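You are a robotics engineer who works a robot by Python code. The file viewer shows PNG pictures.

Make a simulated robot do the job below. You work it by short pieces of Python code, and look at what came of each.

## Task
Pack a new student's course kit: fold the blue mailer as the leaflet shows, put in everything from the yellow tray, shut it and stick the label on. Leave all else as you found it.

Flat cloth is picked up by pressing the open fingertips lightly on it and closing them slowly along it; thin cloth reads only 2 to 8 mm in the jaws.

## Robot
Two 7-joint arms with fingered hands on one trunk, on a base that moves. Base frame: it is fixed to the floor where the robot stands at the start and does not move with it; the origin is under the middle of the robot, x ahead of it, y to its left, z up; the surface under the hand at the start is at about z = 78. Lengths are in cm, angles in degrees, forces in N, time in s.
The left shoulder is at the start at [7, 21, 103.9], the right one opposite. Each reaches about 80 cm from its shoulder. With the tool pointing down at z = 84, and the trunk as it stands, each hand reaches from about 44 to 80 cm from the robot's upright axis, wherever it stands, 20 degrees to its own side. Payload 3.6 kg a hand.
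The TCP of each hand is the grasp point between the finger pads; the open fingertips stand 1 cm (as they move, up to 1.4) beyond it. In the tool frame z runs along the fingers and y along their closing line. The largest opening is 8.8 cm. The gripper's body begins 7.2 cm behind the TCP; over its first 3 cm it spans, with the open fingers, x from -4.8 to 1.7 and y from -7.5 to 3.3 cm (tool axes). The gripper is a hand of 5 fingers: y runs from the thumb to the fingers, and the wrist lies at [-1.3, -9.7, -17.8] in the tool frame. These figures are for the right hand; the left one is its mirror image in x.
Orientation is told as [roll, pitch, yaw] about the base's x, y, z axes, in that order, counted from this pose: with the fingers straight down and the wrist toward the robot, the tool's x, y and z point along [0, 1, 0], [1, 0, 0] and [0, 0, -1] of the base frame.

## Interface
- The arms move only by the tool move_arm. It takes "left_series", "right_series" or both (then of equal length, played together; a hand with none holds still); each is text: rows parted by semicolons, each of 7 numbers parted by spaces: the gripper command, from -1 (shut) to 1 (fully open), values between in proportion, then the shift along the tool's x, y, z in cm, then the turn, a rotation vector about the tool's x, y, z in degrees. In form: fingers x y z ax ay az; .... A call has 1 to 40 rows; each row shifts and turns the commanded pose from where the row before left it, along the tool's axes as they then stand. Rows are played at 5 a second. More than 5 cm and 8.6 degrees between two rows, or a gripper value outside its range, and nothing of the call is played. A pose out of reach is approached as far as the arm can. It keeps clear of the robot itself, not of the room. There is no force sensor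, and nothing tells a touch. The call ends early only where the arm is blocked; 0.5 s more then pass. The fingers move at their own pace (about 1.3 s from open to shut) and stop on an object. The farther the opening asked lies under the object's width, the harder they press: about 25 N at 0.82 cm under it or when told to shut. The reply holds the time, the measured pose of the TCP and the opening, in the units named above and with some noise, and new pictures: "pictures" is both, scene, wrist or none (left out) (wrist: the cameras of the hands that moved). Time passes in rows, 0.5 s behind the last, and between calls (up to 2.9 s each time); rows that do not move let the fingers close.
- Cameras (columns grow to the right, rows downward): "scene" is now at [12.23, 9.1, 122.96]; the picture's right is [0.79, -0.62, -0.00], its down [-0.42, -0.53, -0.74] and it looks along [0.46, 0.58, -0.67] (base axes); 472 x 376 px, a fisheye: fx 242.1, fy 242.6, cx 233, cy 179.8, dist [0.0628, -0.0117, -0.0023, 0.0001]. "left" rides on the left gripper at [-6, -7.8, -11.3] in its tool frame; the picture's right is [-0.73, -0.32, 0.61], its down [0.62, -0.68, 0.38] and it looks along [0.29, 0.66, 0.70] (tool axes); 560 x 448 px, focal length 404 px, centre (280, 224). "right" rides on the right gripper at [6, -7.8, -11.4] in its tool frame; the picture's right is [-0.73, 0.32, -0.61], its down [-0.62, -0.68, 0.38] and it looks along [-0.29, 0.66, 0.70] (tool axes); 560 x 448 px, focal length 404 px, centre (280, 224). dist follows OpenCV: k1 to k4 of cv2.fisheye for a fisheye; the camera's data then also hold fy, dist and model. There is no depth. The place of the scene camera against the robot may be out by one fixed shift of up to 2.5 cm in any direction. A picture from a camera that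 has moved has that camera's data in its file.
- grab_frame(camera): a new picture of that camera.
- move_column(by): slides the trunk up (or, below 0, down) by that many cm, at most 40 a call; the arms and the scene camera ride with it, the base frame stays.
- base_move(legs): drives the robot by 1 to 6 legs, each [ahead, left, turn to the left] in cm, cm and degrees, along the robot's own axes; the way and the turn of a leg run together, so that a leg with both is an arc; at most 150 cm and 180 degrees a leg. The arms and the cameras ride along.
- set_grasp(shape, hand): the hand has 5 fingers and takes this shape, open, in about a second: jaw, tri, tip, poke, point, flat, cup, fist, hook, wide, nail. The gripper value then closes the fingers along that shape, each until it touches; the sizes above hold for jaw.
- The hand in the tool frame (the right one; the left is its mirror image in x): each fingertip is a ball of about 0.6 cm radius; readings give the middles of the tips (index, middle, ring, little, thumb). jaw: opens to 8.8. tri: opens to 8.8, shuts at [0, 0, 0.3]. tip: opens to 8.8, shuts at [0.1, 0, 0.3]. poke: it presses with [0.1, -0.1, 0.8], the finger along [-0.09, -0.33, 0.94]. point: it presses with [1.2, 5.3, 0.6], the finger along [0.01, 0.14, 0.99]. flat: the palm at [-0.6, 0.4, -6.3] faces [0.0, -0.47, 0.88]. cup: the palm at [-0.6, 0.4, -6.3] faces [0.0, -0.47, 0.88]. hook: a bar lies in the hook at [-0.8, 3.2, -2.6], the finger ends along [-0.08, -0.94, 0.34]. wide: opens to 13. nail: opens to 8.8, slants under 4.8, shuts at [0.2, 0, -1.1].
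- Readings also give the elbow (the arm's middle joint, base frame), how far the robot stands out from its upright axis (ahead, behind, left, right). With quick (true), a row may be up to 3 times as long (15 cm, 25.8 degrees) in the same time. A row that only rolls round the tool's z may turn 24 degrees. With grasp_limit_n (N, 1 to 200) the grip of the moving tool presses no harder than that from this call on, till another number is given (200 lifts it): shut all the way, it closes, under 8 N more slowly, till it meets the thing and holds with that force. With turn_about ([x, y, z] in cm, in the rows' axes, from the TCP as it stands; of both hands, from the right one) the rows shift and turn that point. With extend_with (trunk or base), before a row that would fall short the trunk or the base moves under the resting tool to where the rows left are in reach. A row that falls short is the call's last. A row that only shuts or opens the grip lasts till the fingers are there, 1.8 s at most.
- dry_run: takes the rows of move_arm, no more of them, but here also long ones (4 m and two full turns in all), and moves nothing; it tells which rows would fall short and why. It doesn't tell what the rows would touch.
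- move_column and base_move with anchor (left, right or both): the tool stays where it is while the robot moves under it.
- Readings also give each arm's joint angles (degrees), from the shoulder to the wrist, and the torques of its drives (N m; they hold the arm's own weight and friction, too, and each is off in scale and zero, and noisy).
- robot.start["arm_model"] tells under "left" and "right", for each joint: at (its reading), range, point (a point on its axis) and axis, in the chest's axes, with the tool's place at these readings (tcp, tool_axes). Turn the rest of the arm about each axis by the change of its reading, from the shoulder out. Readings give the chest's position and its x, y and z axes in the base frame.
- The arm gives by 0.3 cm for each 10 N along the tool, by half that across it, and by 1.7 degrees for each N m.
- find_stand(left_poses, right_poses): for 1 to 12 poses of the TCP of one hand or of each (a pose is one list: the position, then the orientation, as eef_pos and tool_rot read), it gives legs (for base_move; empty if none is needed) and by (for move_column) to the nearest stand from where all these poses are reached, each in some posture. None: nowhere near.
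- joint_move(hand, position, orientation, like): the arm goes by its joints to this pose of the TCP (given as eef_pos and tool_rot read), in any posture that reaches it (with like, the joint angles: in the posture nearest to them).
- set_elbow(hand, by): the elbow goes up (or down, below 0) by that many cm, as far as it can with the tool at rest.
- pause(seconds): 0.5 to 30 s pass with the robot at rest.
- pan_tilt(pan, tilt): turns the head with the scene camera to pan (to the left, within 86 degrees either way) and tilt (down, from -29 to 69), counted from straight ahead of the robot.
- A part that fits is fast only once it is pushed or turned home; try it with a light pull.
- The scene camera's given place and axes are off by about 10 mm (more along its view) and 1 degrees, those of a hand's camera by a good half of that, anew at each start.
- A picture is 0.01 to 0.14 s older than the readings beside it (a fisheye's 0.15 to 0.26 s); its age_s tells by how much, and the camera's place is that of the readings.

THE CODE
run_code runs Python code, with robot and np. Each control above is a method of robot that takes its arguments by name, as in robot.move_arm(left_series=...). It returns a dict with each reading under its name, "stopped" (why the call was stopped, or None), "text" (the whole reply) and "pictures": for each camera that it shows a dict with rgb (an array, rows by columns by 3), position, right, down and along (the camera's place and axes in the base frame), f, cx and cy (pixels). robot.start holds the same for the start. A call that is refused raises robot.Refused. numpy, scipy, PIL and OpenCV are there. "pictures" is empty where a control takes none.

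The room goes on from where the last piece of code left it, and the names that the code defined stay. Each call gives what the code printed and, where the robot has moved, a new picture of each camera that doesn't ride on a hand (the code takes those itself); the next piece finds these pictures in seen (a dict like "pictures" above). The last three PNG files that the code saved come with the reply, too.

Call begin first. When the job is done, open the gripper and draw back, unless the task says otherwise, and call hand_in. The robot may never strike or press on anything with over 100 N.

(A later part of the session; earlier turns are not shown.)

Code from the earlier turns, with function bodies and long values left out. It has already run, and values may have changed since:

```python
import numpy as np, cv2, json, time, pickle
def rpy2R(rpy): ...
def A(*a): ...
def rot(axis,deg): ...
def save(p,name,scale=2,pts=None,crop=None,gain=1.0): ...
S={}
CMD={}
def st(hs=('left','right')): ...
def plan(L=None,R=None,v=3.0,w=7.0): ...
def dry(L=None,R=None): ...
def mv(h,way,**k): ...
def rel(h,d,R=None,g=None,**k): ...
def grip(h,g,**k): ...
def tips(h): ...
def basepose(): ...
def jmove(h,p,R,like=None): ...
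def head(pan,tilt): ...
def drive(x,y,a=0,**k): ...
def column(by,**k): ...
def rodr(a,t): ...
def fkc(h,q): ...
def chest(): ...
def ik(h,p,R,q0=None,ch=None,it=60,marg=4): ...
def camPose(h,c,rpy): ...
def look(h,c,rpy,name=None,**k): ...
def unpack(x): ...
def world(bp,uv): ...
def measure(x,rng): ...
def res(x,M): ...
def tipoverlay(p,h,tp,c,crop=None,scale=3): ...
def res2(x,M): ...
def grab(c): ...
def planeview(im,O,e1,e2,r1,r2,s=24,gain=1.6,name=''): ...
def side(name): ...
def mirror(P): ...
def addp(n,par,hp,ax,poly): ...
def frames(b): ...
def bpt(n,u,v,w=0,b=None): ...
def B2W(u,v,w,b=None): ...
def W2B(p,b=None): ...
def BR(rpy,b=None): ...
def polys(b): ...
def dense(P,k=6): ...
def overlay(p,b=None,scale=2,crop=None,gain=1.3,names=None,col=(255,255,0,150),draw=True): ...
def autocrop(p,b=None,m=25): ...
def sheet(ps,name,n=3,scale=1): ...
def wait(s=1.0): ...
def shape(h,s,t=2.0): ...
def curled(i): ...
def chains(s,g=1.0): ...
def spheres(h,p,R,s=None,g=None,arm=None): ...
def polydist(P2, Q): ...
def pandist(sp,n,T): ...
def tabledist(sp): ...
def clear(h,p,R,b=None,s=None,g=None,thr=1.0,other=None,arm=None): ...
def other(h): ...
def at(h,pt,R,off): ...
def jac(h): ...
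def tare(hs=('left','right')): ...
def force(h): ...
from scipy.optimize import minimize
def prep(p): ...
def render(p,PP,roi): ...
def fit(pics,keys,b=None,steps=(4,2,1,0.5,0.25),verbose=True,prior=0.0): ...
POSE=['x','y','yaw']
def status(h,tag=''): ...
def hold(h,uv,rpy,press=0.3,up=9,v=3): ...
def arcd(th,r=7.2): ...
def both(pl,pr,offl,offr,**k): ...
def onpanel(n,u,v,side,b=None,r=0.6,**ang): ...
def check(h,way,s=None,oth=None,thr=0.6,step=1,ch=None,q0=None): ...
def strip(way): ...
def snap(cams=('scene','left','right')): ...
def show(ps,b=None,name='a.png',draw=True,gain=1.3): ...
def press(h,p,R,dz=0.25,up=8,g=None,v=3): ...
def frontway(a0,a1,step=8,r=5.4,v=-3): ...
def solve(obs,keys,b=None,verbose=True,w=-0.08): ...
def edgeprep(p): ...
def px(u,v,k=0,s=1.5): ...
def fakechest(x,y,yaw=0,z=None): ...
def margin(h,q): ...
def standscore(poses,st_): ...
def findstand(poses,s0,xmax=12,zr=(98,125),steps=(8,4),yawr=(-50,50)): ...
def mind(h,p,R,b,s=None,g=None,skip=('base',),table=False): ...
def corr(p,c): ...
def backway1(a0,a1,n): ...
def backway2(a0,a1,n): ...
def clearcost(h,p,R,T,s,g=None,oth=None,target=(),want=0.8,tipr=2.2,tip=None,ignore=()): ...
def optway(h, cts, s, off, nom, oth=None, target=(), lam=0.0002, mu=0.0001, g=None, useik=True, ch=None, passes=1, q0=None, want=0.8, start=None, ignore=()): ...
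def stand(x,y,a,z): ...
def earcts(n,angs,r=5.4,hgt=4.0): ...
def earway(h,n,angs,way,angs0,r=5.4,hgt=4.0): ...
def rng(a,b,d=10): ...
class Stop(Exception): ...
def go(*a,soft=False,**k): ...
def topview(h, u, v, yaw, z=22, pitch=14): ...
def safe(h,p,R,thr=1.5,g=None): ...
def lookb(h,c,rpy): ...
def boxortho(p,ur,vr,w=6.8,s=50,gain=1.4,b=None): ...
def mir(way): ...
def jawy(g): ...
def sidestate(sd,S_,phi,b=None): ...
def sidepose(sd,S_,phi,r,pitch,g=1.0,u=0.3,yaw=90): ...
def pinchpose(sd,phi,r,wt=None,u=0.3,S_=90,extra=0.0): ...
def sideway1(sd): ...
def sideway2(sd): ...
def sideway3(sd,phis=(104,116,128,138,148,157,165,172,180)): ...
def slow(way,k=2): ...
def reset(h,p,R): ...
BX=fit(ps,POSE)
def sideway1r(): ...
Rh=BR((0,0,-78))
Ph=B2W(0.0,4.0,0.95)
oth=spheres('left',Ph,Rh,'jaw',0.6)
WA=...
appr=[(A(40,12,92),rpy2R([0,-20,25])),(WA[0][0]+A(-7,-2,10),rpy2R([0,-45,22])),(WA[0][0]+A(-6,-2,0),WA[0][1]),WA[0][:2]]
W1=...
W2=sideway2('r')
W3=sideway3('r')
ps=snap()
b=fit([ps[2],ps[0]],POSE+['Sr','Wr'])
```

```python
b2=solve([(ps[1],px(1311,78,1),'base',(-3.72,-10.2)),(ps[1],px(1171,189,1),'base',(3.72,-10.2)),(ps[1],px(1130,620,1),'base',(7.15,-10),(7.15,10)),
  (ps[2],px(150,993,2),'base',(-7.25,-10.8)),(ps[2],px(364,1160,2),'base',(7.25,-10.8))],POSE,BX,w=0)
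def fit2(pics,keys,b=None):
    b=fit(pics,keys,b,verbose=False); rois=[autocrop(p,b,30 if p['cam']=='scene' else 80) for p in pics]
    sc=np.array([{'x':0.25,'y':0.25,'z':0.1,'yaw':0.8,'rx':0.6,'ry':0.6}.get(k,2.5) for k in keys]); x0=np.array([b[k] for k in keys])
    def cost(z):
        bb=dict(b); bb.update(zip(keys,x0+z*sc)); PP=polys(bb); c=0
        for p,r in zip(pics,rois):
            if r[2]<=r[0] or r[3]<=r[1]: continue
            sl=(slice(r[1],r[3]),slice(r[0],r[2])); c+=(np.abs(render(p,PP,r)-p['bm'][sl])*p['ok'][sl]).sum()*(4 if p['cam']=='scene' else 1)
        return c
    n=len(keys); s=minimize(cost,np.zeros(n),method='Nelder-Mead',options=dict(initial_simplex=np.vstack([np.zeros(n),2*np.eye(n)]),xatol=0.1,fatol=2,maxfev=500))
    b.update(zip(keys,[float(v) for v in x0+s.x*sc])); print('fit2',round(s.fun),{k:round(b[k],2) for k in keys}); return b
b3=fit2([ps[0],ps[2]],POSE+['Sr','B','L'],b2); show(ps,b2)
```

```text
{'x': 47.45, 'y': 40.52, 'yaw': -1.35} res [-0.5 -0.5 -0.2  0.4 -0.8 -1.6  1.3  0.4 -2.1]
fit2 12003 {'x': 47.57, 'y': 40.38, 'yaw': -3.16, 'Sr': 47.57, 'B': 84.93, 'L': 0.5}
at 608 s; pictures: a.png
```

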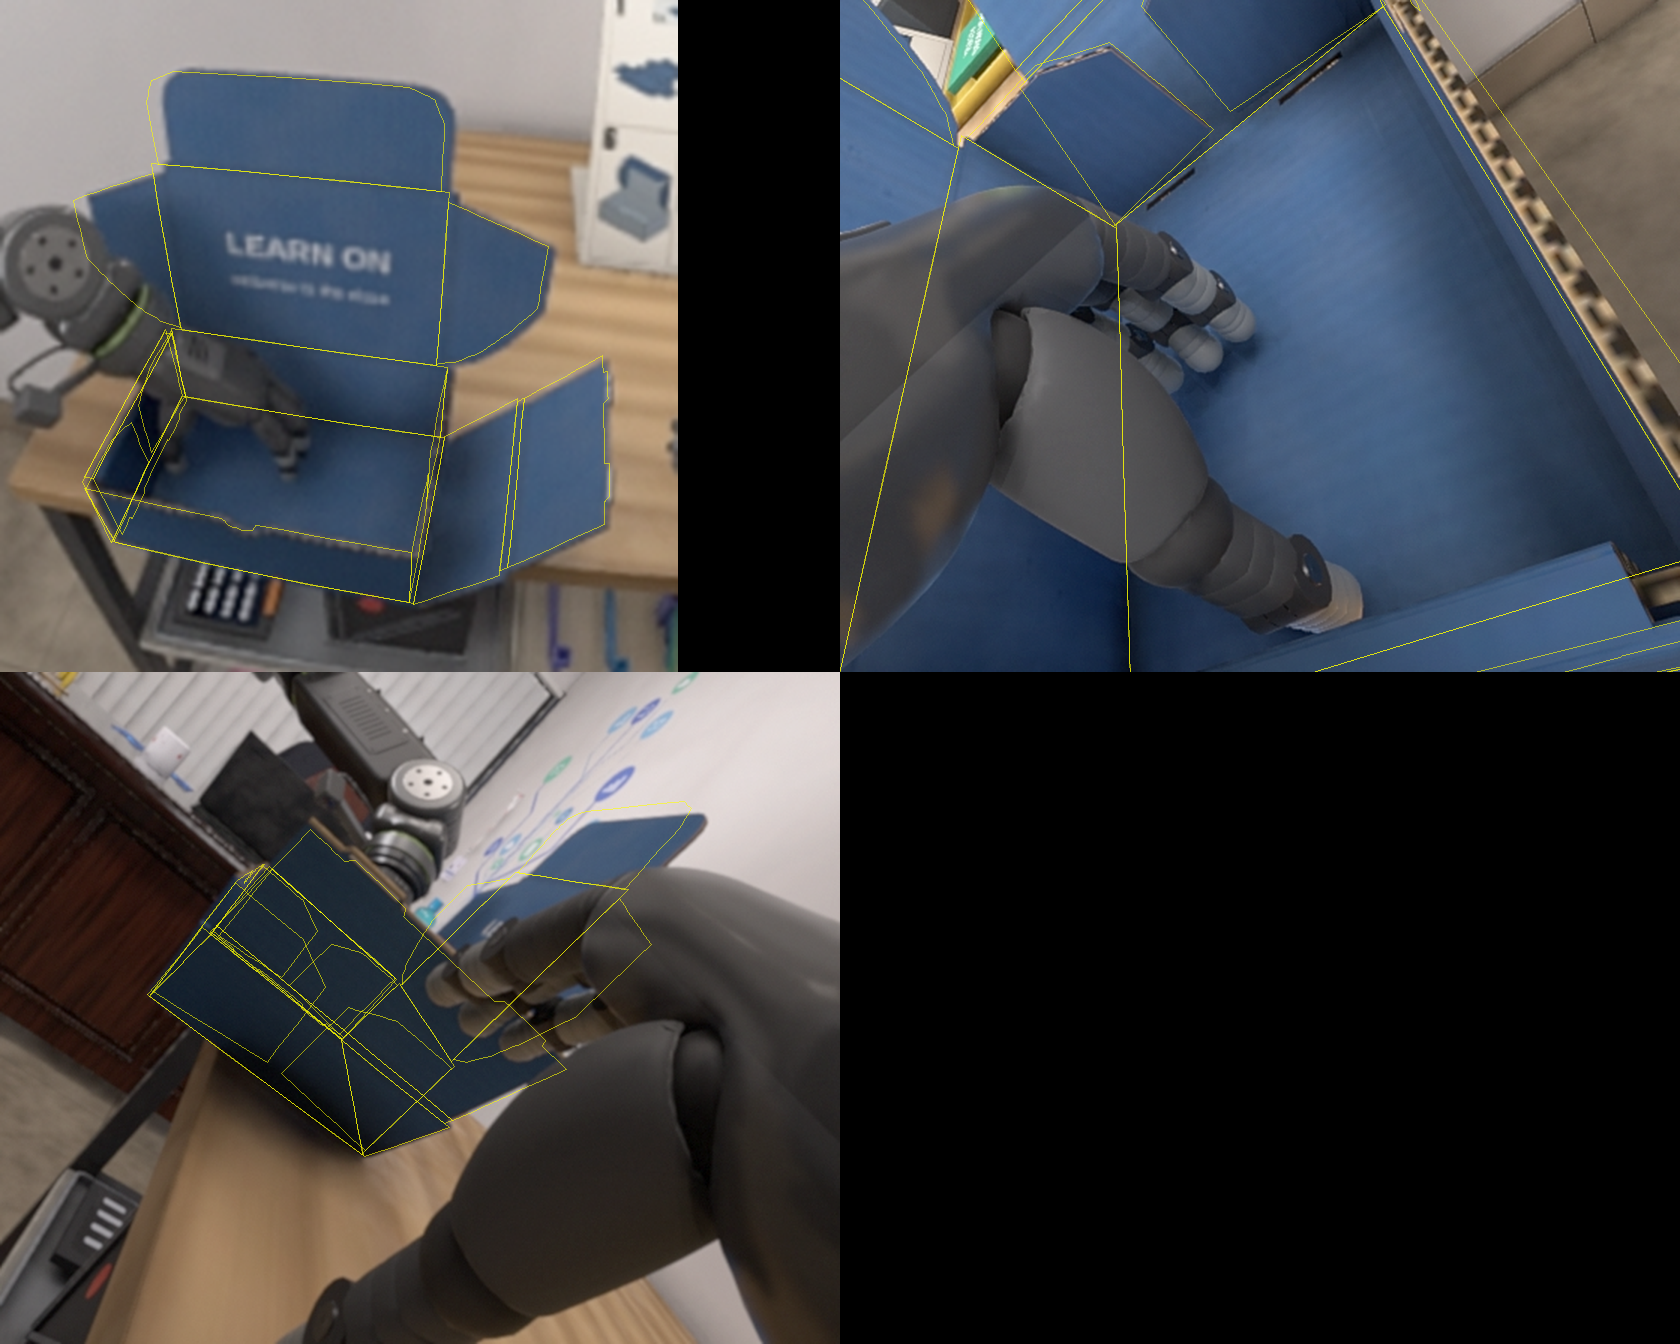

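```python
b3=fit2([ps[0],ps[2]],POSE+['Sr','B','L','rx','z'],b2)
tare(['left']); mv('left',(Ph-A(0,0,0.65),Rh),v=0.6,quiet=True); status('left')
ps=snap(); b4=fit2([ps[0],ps[2]],POSE+['Sr','B','L','rx','z'],b2); show(ps,b4)
```

```text
fit2 11368 {'x': 47.66, 'y': 40.26, 'yaw': -3.06, 'Sr': 48.19, 'B': 86.19, 'L': -1.12, 'rx': -0.2, 'z': 77.92}
 left p [47.8  44.18 78.95] err [ 0.06 -0.03  0.45] F [-0.7  0.6 15.5] idx [-0.52  4.08  0.32] th [-0.02 -4.22  0.24]
fit2 11952 {'x': 47.69, 'y': 40.27, 'yaw': -3.15, 'Sr': 48.13, 'B': 84.46, 'L': 1.49, 'rx': -0.07, 'z': 77.94}
at 609 s; pictures: scene, a.png
```

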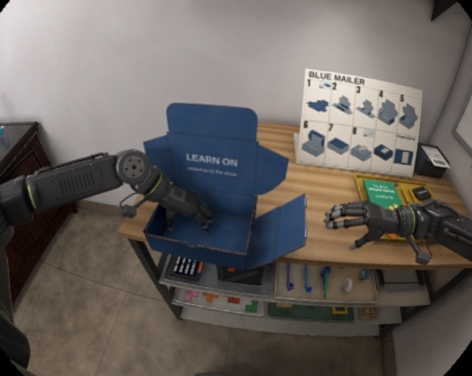

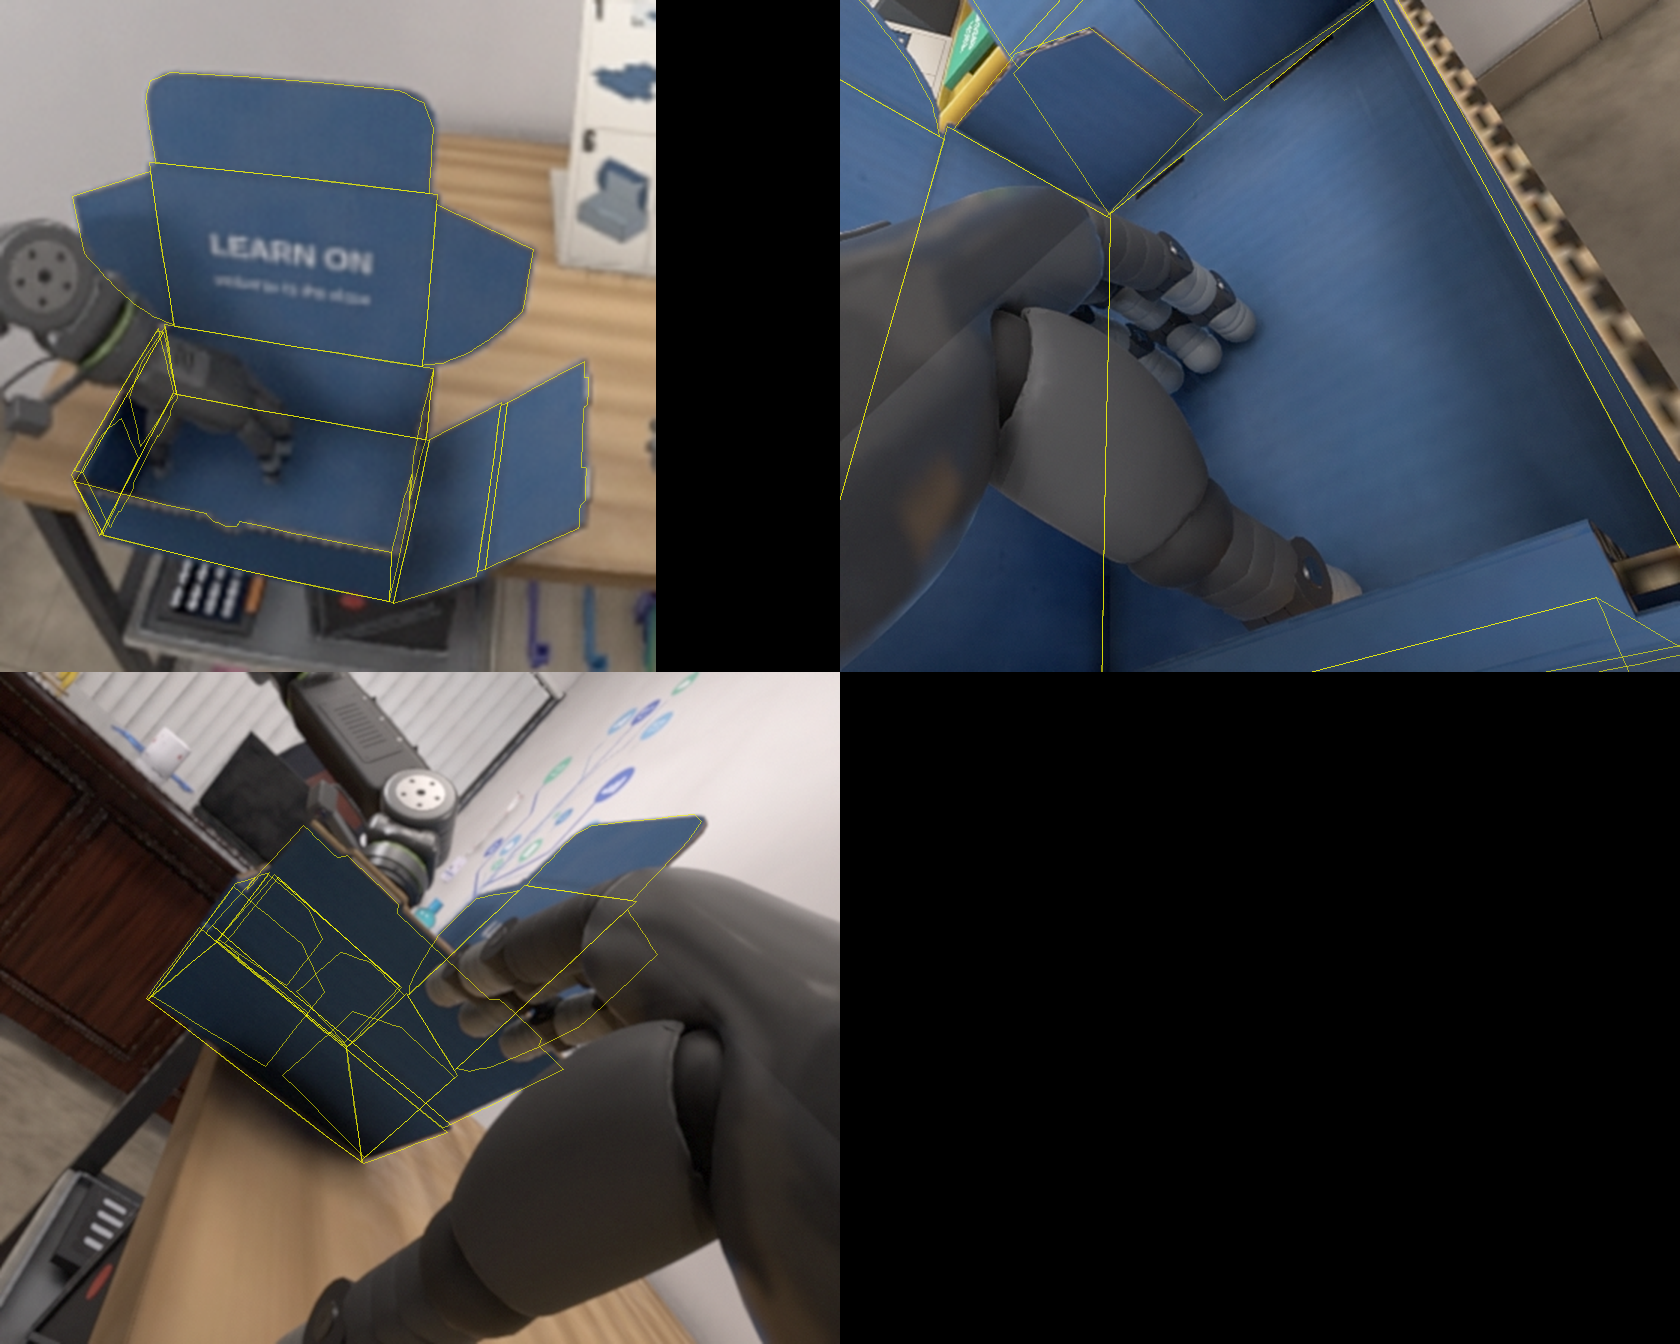

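```python
BX.update(x=47.6,y=40.35,yaw=-2.5,B=85.5,L=0)
W1=[sidepose('r',S_,phi,5.0,pitch) for S_,phi,pitch in [(40,2,-42),(48,6,-40),(55,14,-38),(62,20,-35),(70,20,-31),(80,20,-26),(90,20,-22)]]
W2=sideway2('r'); W3=sideway3('r')
mv('right',[(W1[0][0]+A(0,-3,0),W1[0][1])],quiet=True); tare(['right'])
mv('right',strip(W1+W2[:2]),v=1.0); p1=snap()
mv('right',strip(W2[2:]),v=1.0); status('left'); p2=snap()
show([p1[0],p1[2],p2[1],p2[2]],W2[-1][3],'s2.png',draw=False)
```

```text
right p [46.15 27.74 89.22] rpy [ -0.3 -18.   87.6] w 8.59  err [-0.3   0.01  0.08] 0.3deg q [ 112   32 -123  105  -20   23  112] elb [ 33. -10. 114.]
right p [46.45 30.15 85.54] rpy [-0.3 -9.9 87.7] w 8.69  err [-0.11 -0.02  0.24] 0.3deg q [ 114   21 -129  100  -20   20  117] elb [ 34.  -5. 116.]
 left p [47.8  44.4  79.12] err [0.06 0.19 0.62] F [-2.   3.4 16. ] idx [-0.52  4.08  0.32] th [ 0.   -4.19  0.25]
at 617 s; pictures: scene, s2.png
```

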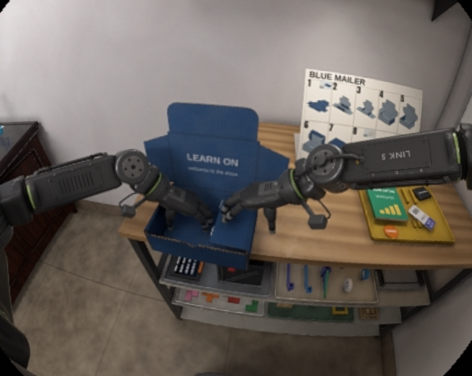

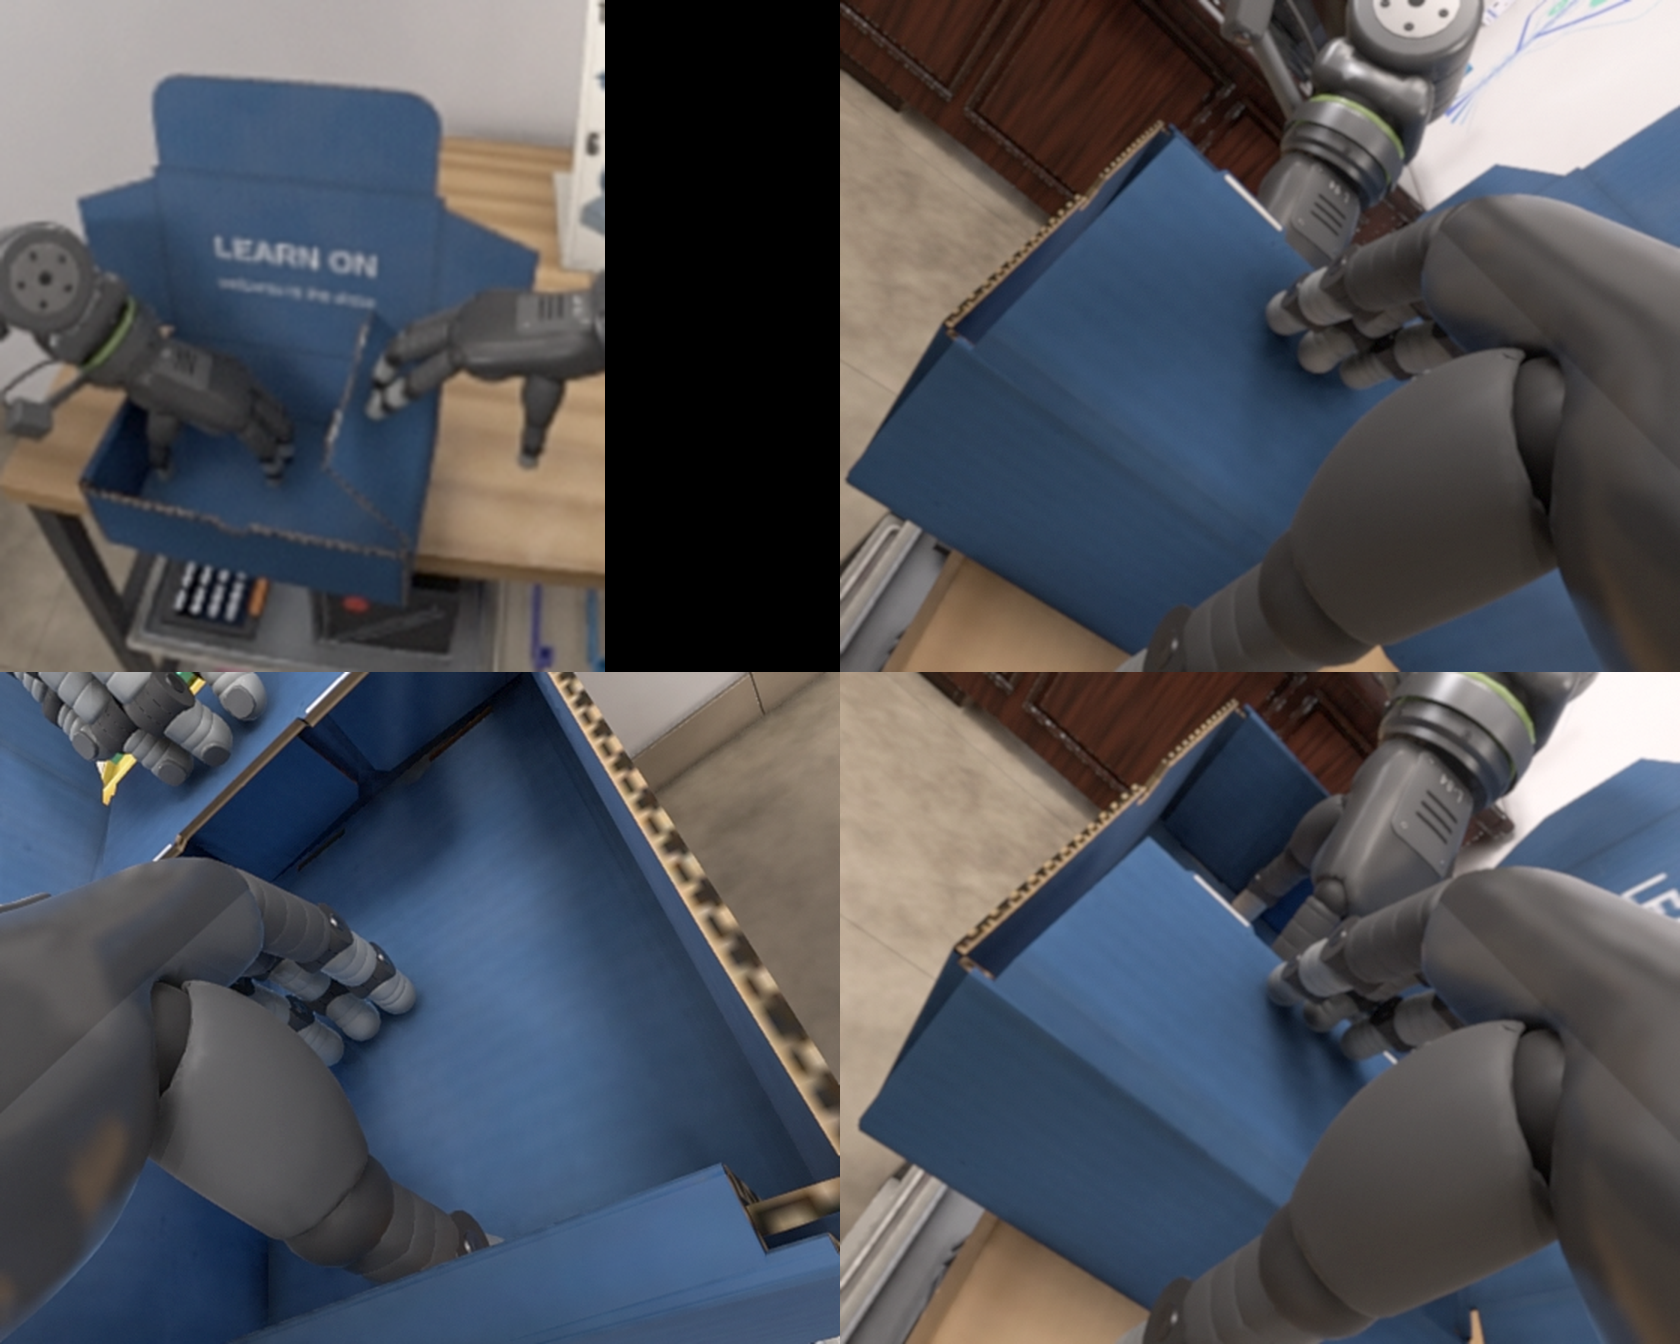

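```python
tr=[sidepose('r',90,101,5.0,-10,g) for g in (0.8,0.6,0.42)]
mv('right',slow(tr+W3[:5]),v=1.0); status('right'); print(S['right_fingertips'],W3[4][2]); q0=grab('left'); r0=grab('right')
mv('right',slow(W3[5:]),v=1.0); status('right'); print(S['right_fingertips'],S['right_gripper_width']); q1=grab('left')
grip('right',-1); wait(2.5); status('right'); status('left'); print(S['right_fingertips'],S['right_gripper_width']); q2=grab('left'); r2=grab('right')
sheet([overlay(q,None,2.5,(120,0,420,200),draw=False,gain=1.8) for q in (q0,q1,q2)]+[overlay(r2,None,1.1,draw=False)],'s1.png',2)
```

```text
right p [46.56 30.99 82.32] rpy [ 0.   0.1 87.6] w 3.96  err [-0.03  0.01  0.11] 0.1deg q [ 116   10 -135   96  -23   21  125] elb [ 35.   1. 117.]
 right p [46.56 30.99 82.32] err [-0.03  0.01  0.11] F [-7.4  0.1  4.1] idx [0.47 2.46 0.3 ] th [ 0.04 -2.63  0.23]
[[0.47, 2.46, 0.3], [-0.87, 2.54, 0.27], [-2.31, 2.55, 0.04], [-3.56, 2.76, -1.02], [0.04, -2.63, 0.23]] -0.11556425531082593
right p [46.5  30.04 81.4 ] rpy [-0.1 -0.2 87.7] w 2.37  err [-0.04  0.18  0.55] 0.3deg q [ 114   13 -134   96  -27   21  126] elb [ 35.  -0. 116.]
 right p [46.5  30.04 81.4 ] err [-0.04  0.18  0.55] F [-8.   9.9 10.9] idx [0.55 1.82 0.26] th [ 0.15 -1.18  0.15]
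[[0.55, 1.82, 0.26], [-0.9, 1.85, 0.29], [-2.31, 1.94, -0.04], [-3.65, 1.48, -1.03], [0.15, -1.18, 0.15]] 2.37
right p [46.5  30.02 81.41] rpy [-0.1 -0.2 87.8] w 2.25  err [-0.04  0.16  0.56] 0.4deg q [ 114   13 -134   96  -27   21  126] elb [ 35.  -0. 116.]
 right p [46.5  30.   81.41] err [-0.04  0.14  0.56] F [-7.6  9.5  9.7] idx [0.44 1.82 0.27] th [ 0.   -1.13  0.16]
 left p [47.88 44.19 79.29] err [ 0.14 -0.02  0.79] F [ 1.1 -3.2 14.9] idx [-0.52  4.08  0.32] th [-0.03 -4.2   0.3 ]
[[0.44, 1.82, 0.27], [-0.9, 1.85, 0.29], [-2.3, 1.87, 0.03], [-3.65, 1.48, -1.03], [0.0, -1.13, 0.16]] 2.11
at 627 s; pictures: scene, s1.png
```

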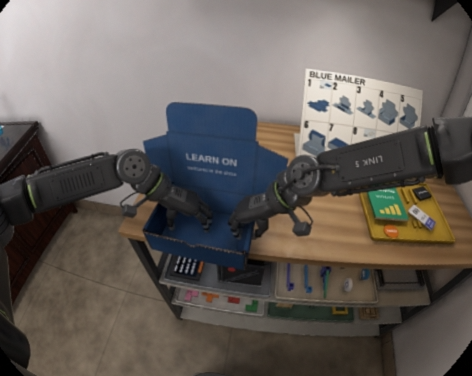

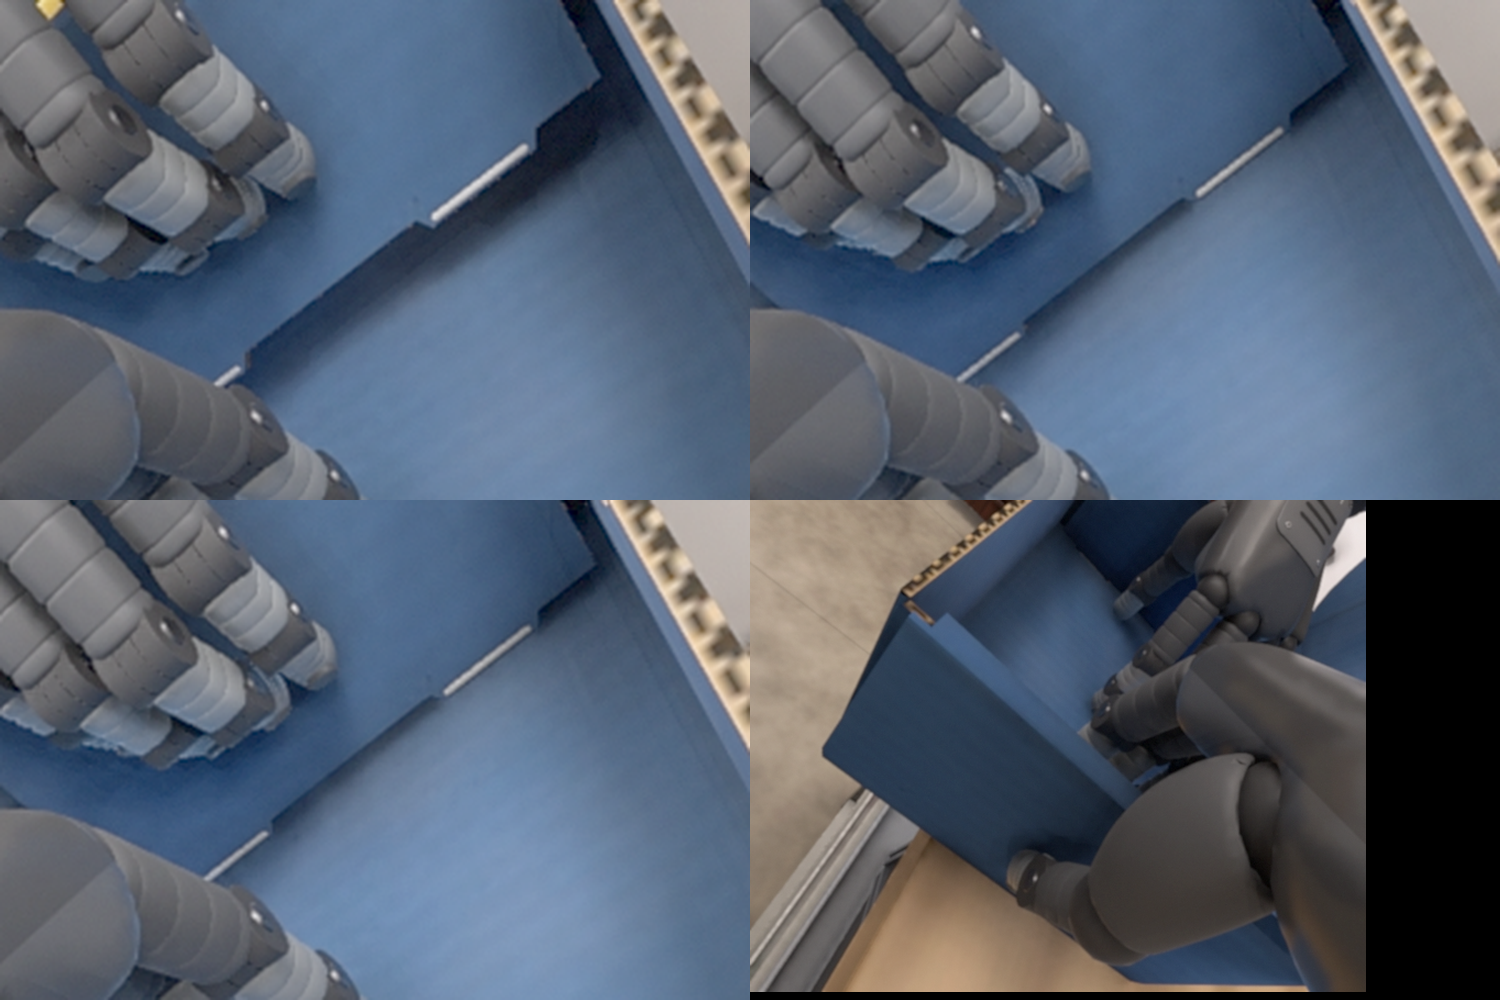

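```python
rel('right',(0,-0.1,0.75),v=0.4,quiet=True); wait(2); status('right'); status('left'); print(S['right_fingertips'],S['right_gripper_width']); q1=grab('left'); r2=grab('right')
sheet([overlay(q1,None,2.8,(120,0,420,200),draw=False,gain=1.8),overlay(r2,None,1.3,draw=False)],'s1.png',2)
```

```text
right p [46.52 29.65 81.5 ] err [-0.02 -0.11 -0.1 ] F [-5.1 -3.6 -1.2] idx [0.83 0.81 0.34] th [ 0.02 -0.78  0.14]
 left p [47.81 44.37 79.19] err [0.07 0.16 0.69] F [-1.2  2.3 16.2] idx [-0.52  4.08  0.32] th [-0.01 -4.23  0.26]
[[0.83, 0.81, 0.34], [-0.91, 0.85, 0.2], [-2.27, 0.89, -0.08], [-3.55, 0.98, -0.99], [0.02, -0.78, 0.14]] 0.68
at 631 s; pictures: scene, s1.png
```

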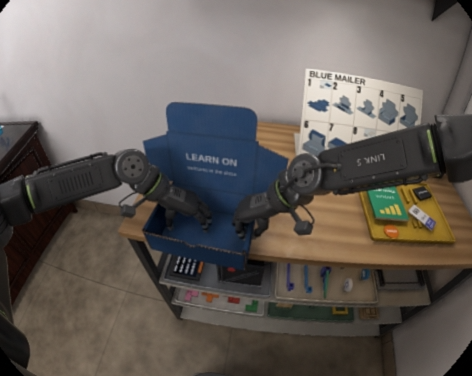

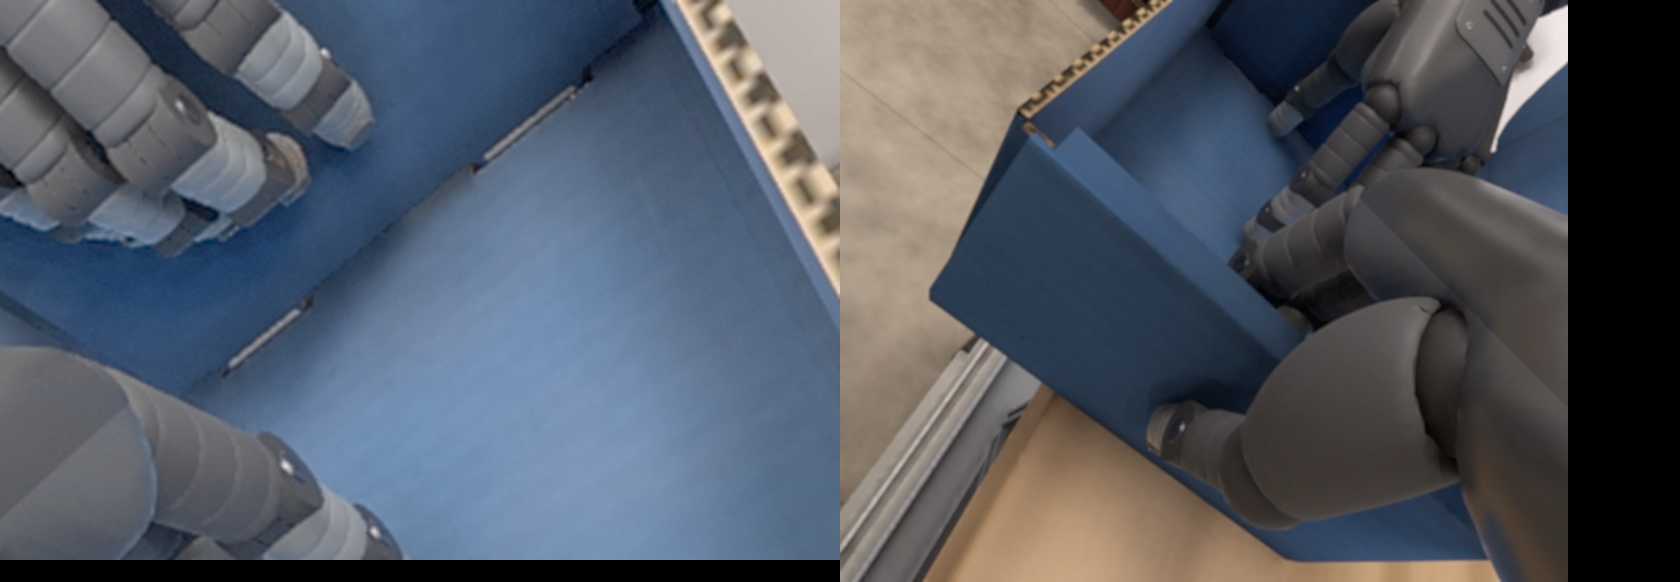

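```python
BX.update(Sr=90,Pr=90,Ir=90)
grip('right',-0.3,quiet=True); wait(1.5); q1=grab('left')
rel('right',(0,0,1.2),quiet=True)
rel('left',(0,0,9.5),v=2,quiet=True)
Rl=BR((0,0,-90)); Pl=B2W(-0.6,10.5,4.4)
mv('left',[(Pl+A(0,0,6),Rl,-0.3),(Pl+A(0,0,6),Rl,-0.3),(Pl+A(0,0,6),Rl,-0.3)],quiet=True); wait(1); r1=grab('right')
mv('left',(Pl,Rl),v=1.5,quiet=True)
go(L=(None,None,-1),R=(None,None,-1),grasp_limit_n=15); wait(1.5); print(S['left_gripper_width'],S['right_gripper_width'])
sheet([overlay(q1,None,2.8,(120,0,420,200),draw=False,gain=1.8),overlay(r1,None,1.3,draw=False,gain=1.8)],'s1.png',2)
```

```text
left p [47.56 51.05 82.68] rpy [ -0.1  -0.3 -92.7] w 0.6  err [0.1  0.18 0.08] 0.4deg q [ 82  64 -89  94 121 -69 -71] elb [ 22.  73. 104.]
right p [46.63 29.66 82.85] rpy [-0.1  0.3 87.8] w 0.81  err [ 0.09 -0.1   0.05] 0.4deg q [ 116   14 -133   98  -29   23  128] elb [ 35.  -1. 117.]
0.6 0.78
at 645 s; pictures: scene, s1.png
```

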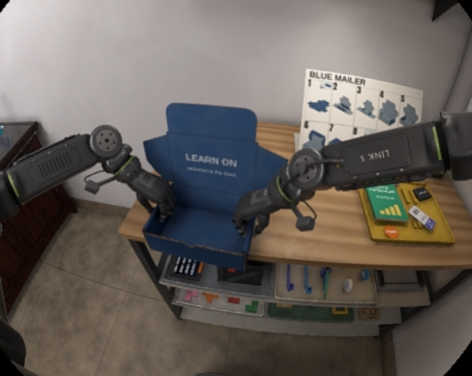

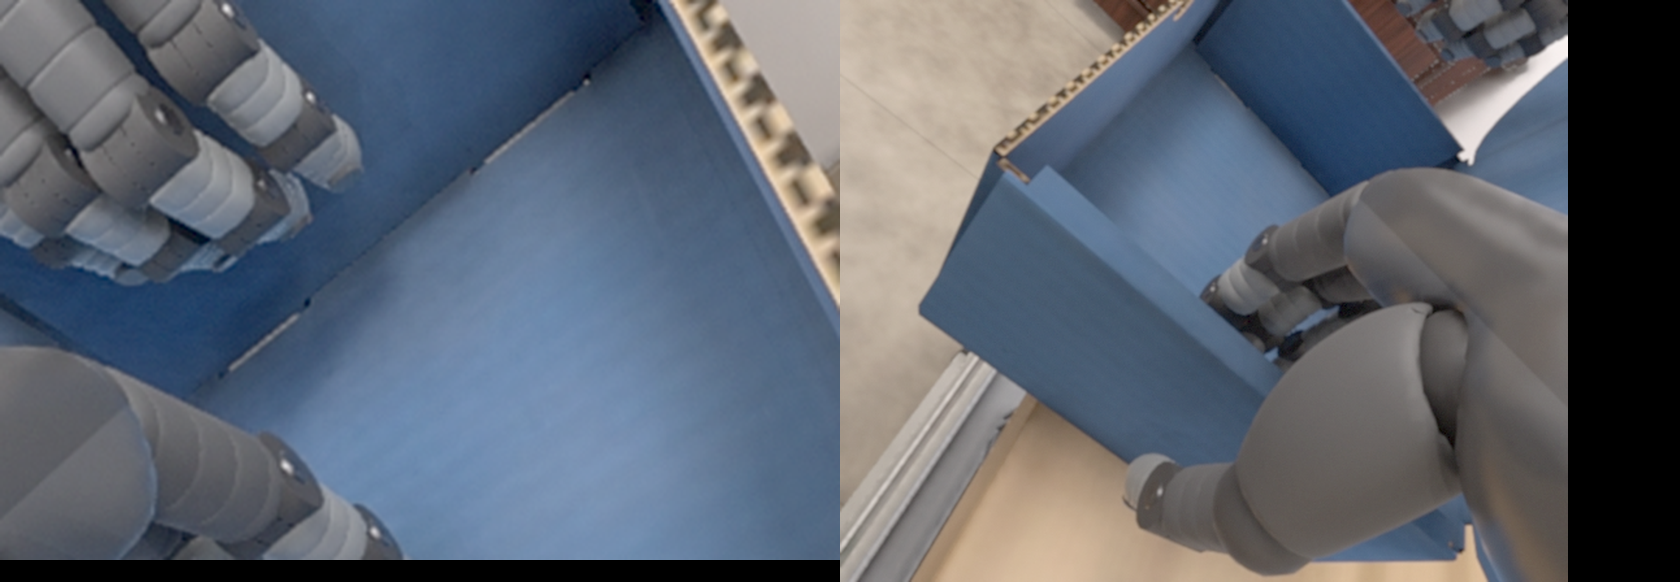

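```python
def carry(x,y,yaw,dz=0.0,v=0.8):
    Rz=rot([0,0,1],yaw-BX['yaw']); c0=A(BX['x'],BX['y'],0); c1=A(x,y,dz)
    t={h:(Rz@(CMD[h][0]-c0)+c1,Rz@CMD[h][1]) for h in ('left','right')}
    for h in t: print(h,ik(h,*t[h])[:3])
    go(L=t['left'],R=t['right'],v=v); BX.update(x=x,y=y,yaw=yaw)
carry(56,34,0)
go(L=(None,None,-0.3),R=(None,None,-0.3),grasp_limit_n=200,quiet=True); wait(0.5)
go(L=(CMD['left'][0]+A(0,0,6),None),R=(CMD['right'][0]+A(0,0,6),None),v=2,quiet=True)
go(L=(A(46,56,97),rpy2R([0,0,-55])),R=(A(46,10,97),rpy2R([0,0,55])))
head(5,42); ps=snap(); BX=fit2(ps,POSE+['B','L','T','Wl','Wr']); show(ps)
```

```text
left (array([ 82.  ,  45.11, -86.89,  74.76, 119.27, -69.46, -68.13]), np.float64(3.6230712748823524e-14), np.float64(2.8106171400397426e-14))
right (array([  94.56,   24.16, -107.59,   74.54,  -50.97,   50.67,  124.62]), np.float64(1.4238583238573986e-14), np.float64(1.2687245546120285e-14))
left p [55.38 44.35 82.75] rpy [ -0.3  -0.2 -90.5] w 0.61  err [-0.02 -0.15  0.15] 0.6deg q [ 84  45 -90  75 121 -69 -68] elb [ 30.  66. 103.]
right p [55.4  23.24 82.81] rpy [ 0.1  0.3 90. ] w 0.75  err [-0.01 -0.13  0.01] 0.3deg q [ 106   20 -127   76  -28   43  112] elb [ 36.  -4. 112.]
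left p [46.32 55.96 97.03] rpy [  0.    0.2 -54.8] w 3.11  err [ 0.32 -0.04  0.03] 0.3deg q [100  78 -85 106 112 -71 -27] elb [ 15.  76. 107.]
right p [46.29 10.03 97.15] rpy [-0.2 -0.2 55.1] w 3.04  err [0.29 0.03 0.15] 0.3deg q [ 150   46 -147  117  -48   33  164] elb [ 20. -17. 123.]
fit2 14835 {'x': 56.2, 'y': 33.98, 'yaw': -0.7, 'B': 85.54, 'L': 0.21, 'T': 7.43, 'Wl': 4.07, 'Wr': 4.79}
at 656 s; pictures: scene, a.png
```

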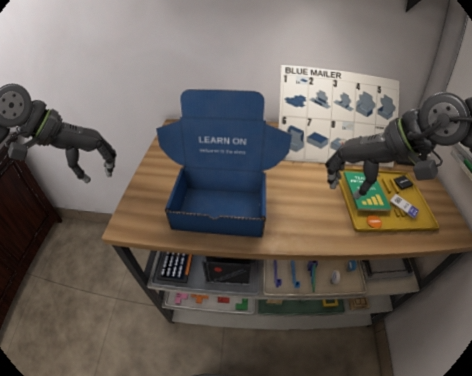

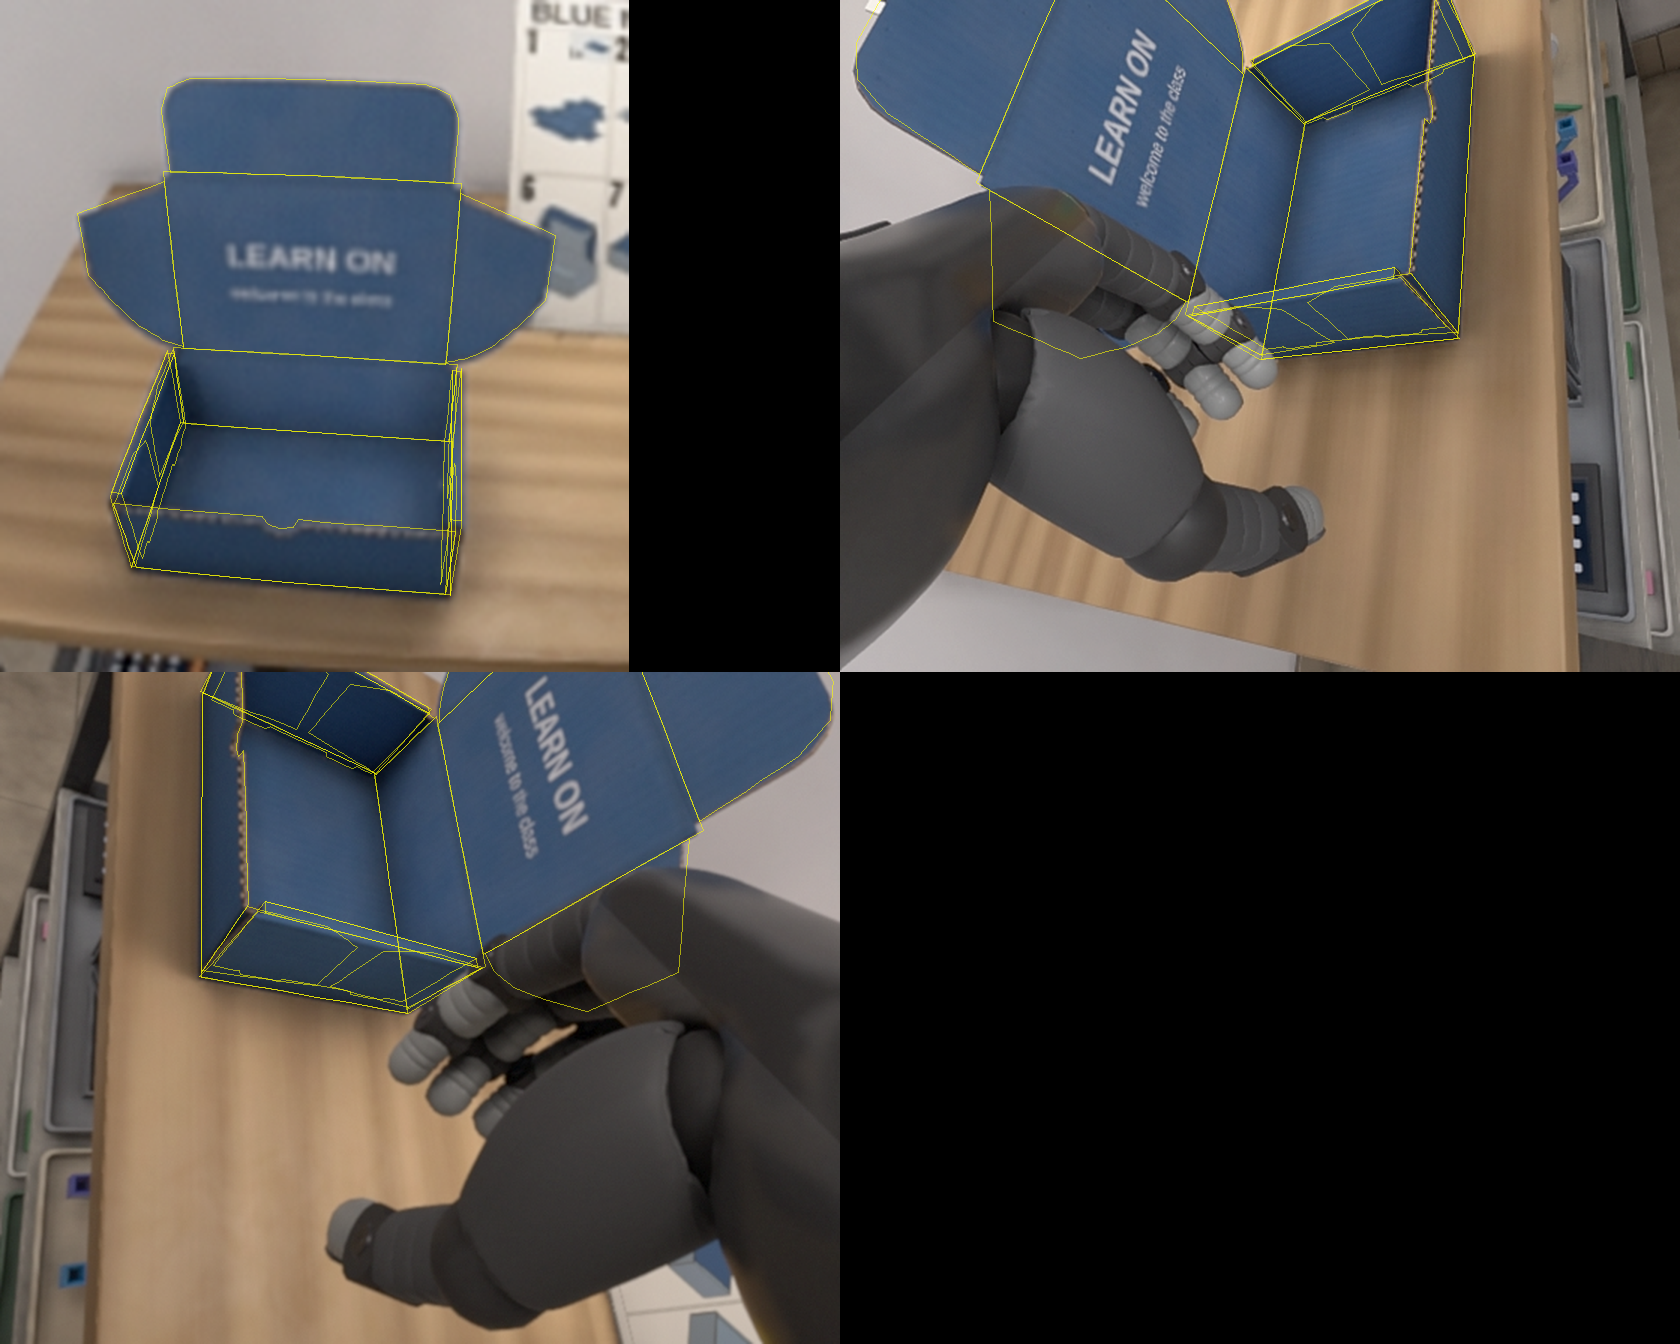

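```python
mv('right',(A(44,4,102),rpy2R([0,0,35])),quiet=True)
reset('right',A(44,4,102),rpy2R([0,0,30]))
sA=head(-50,25); 
drive(0,16,0); st()
sB=head(-55,25); sC=head(-25,38)
save(sA,'a.png',2.5); save(sB,'b.png',2.5); save(sC,'c.png',3)
```

```text
NOTE: ['right hand out of reach, approached as far as the arm can: row 1 (row 1: joint 3, 7 at its end (1 is at the shoulder); short by 0.3 cm and 1.0 degrees)']
STOPPED: None
right p [45.72  8.21 98.77] rpy [ 0.2  0.  49.6] w 3.04  err [ 1.72  4.21 -3.23] 14.6deg q [ 153   50 -147  119  -54   37  172] elb [ 18. -18. 123.]
Traceback (most recent call last):
  File "code83", line 2, in <module>
    mv('right',(A(44,4,102),rpy2R([0,0,35])),quiet=True)
    ~~^^^^^^^^^^^^^^^^^^^^^^^^^^^^^^^^^^^^^^^^^^^^^^^^^^
  File "code53", line 6, in go
    if not ok and not soft: raise Stop('move stopped')
                            ^^^^^^^^^^^^^^^^^^^^^^^^^^
Stop: move stopped
at 657 s; pictures: scene
```

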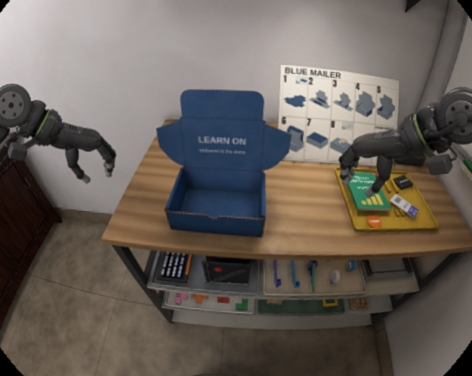

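```python
drive(-12,25,0)
reset('right',A(34,4,102),rpy2R([0,0,30]))
sA=head(-50,25); 
drive(0,16,0); st()
sB=head(-55,25); sC=head(-25,38)
save(sA,'a.png',2.5); save(sB,'b.png',2.5); save(sC,'c.png',3)
```

```text
base [-12.27  25.5    0.1 ] None
(array([117.87,  67.55, -93.96, 120.21,  94.68, -69.61,  25.82]), np.float64(2.1316282072803006e-14), np.float64(3.8676074169226055e-14))
right p [ 34.14   4.02 102.12] rpy [ 0.3  0.1 29.9] w 3.05  err [0. 0. 0.] 0.0deg q [116  68 -92 120  95 -70  26] elb [  8. -23. 112.]
base [ 0.02 15.64  0.2 ] None
left p [46.67 46.31 97.03] rpy [  0.    0.1 -54.8] w 3.11  err [0. 0. 0.] 0.0deg q [100  78 -85 106 113 -71 -27] elb [ 16.  66. 108.]
right p [ 46.35  -5.43 102.03] rpy [ 0.1  0.  30.1] w 3.05  err [0. 0. 0.] 0.0deg q [116  68 -92 120  95 -70  26] elb [ 20. -33. 112.]
at 667 s; pictures: scene, a.png, b.png, c.png
```

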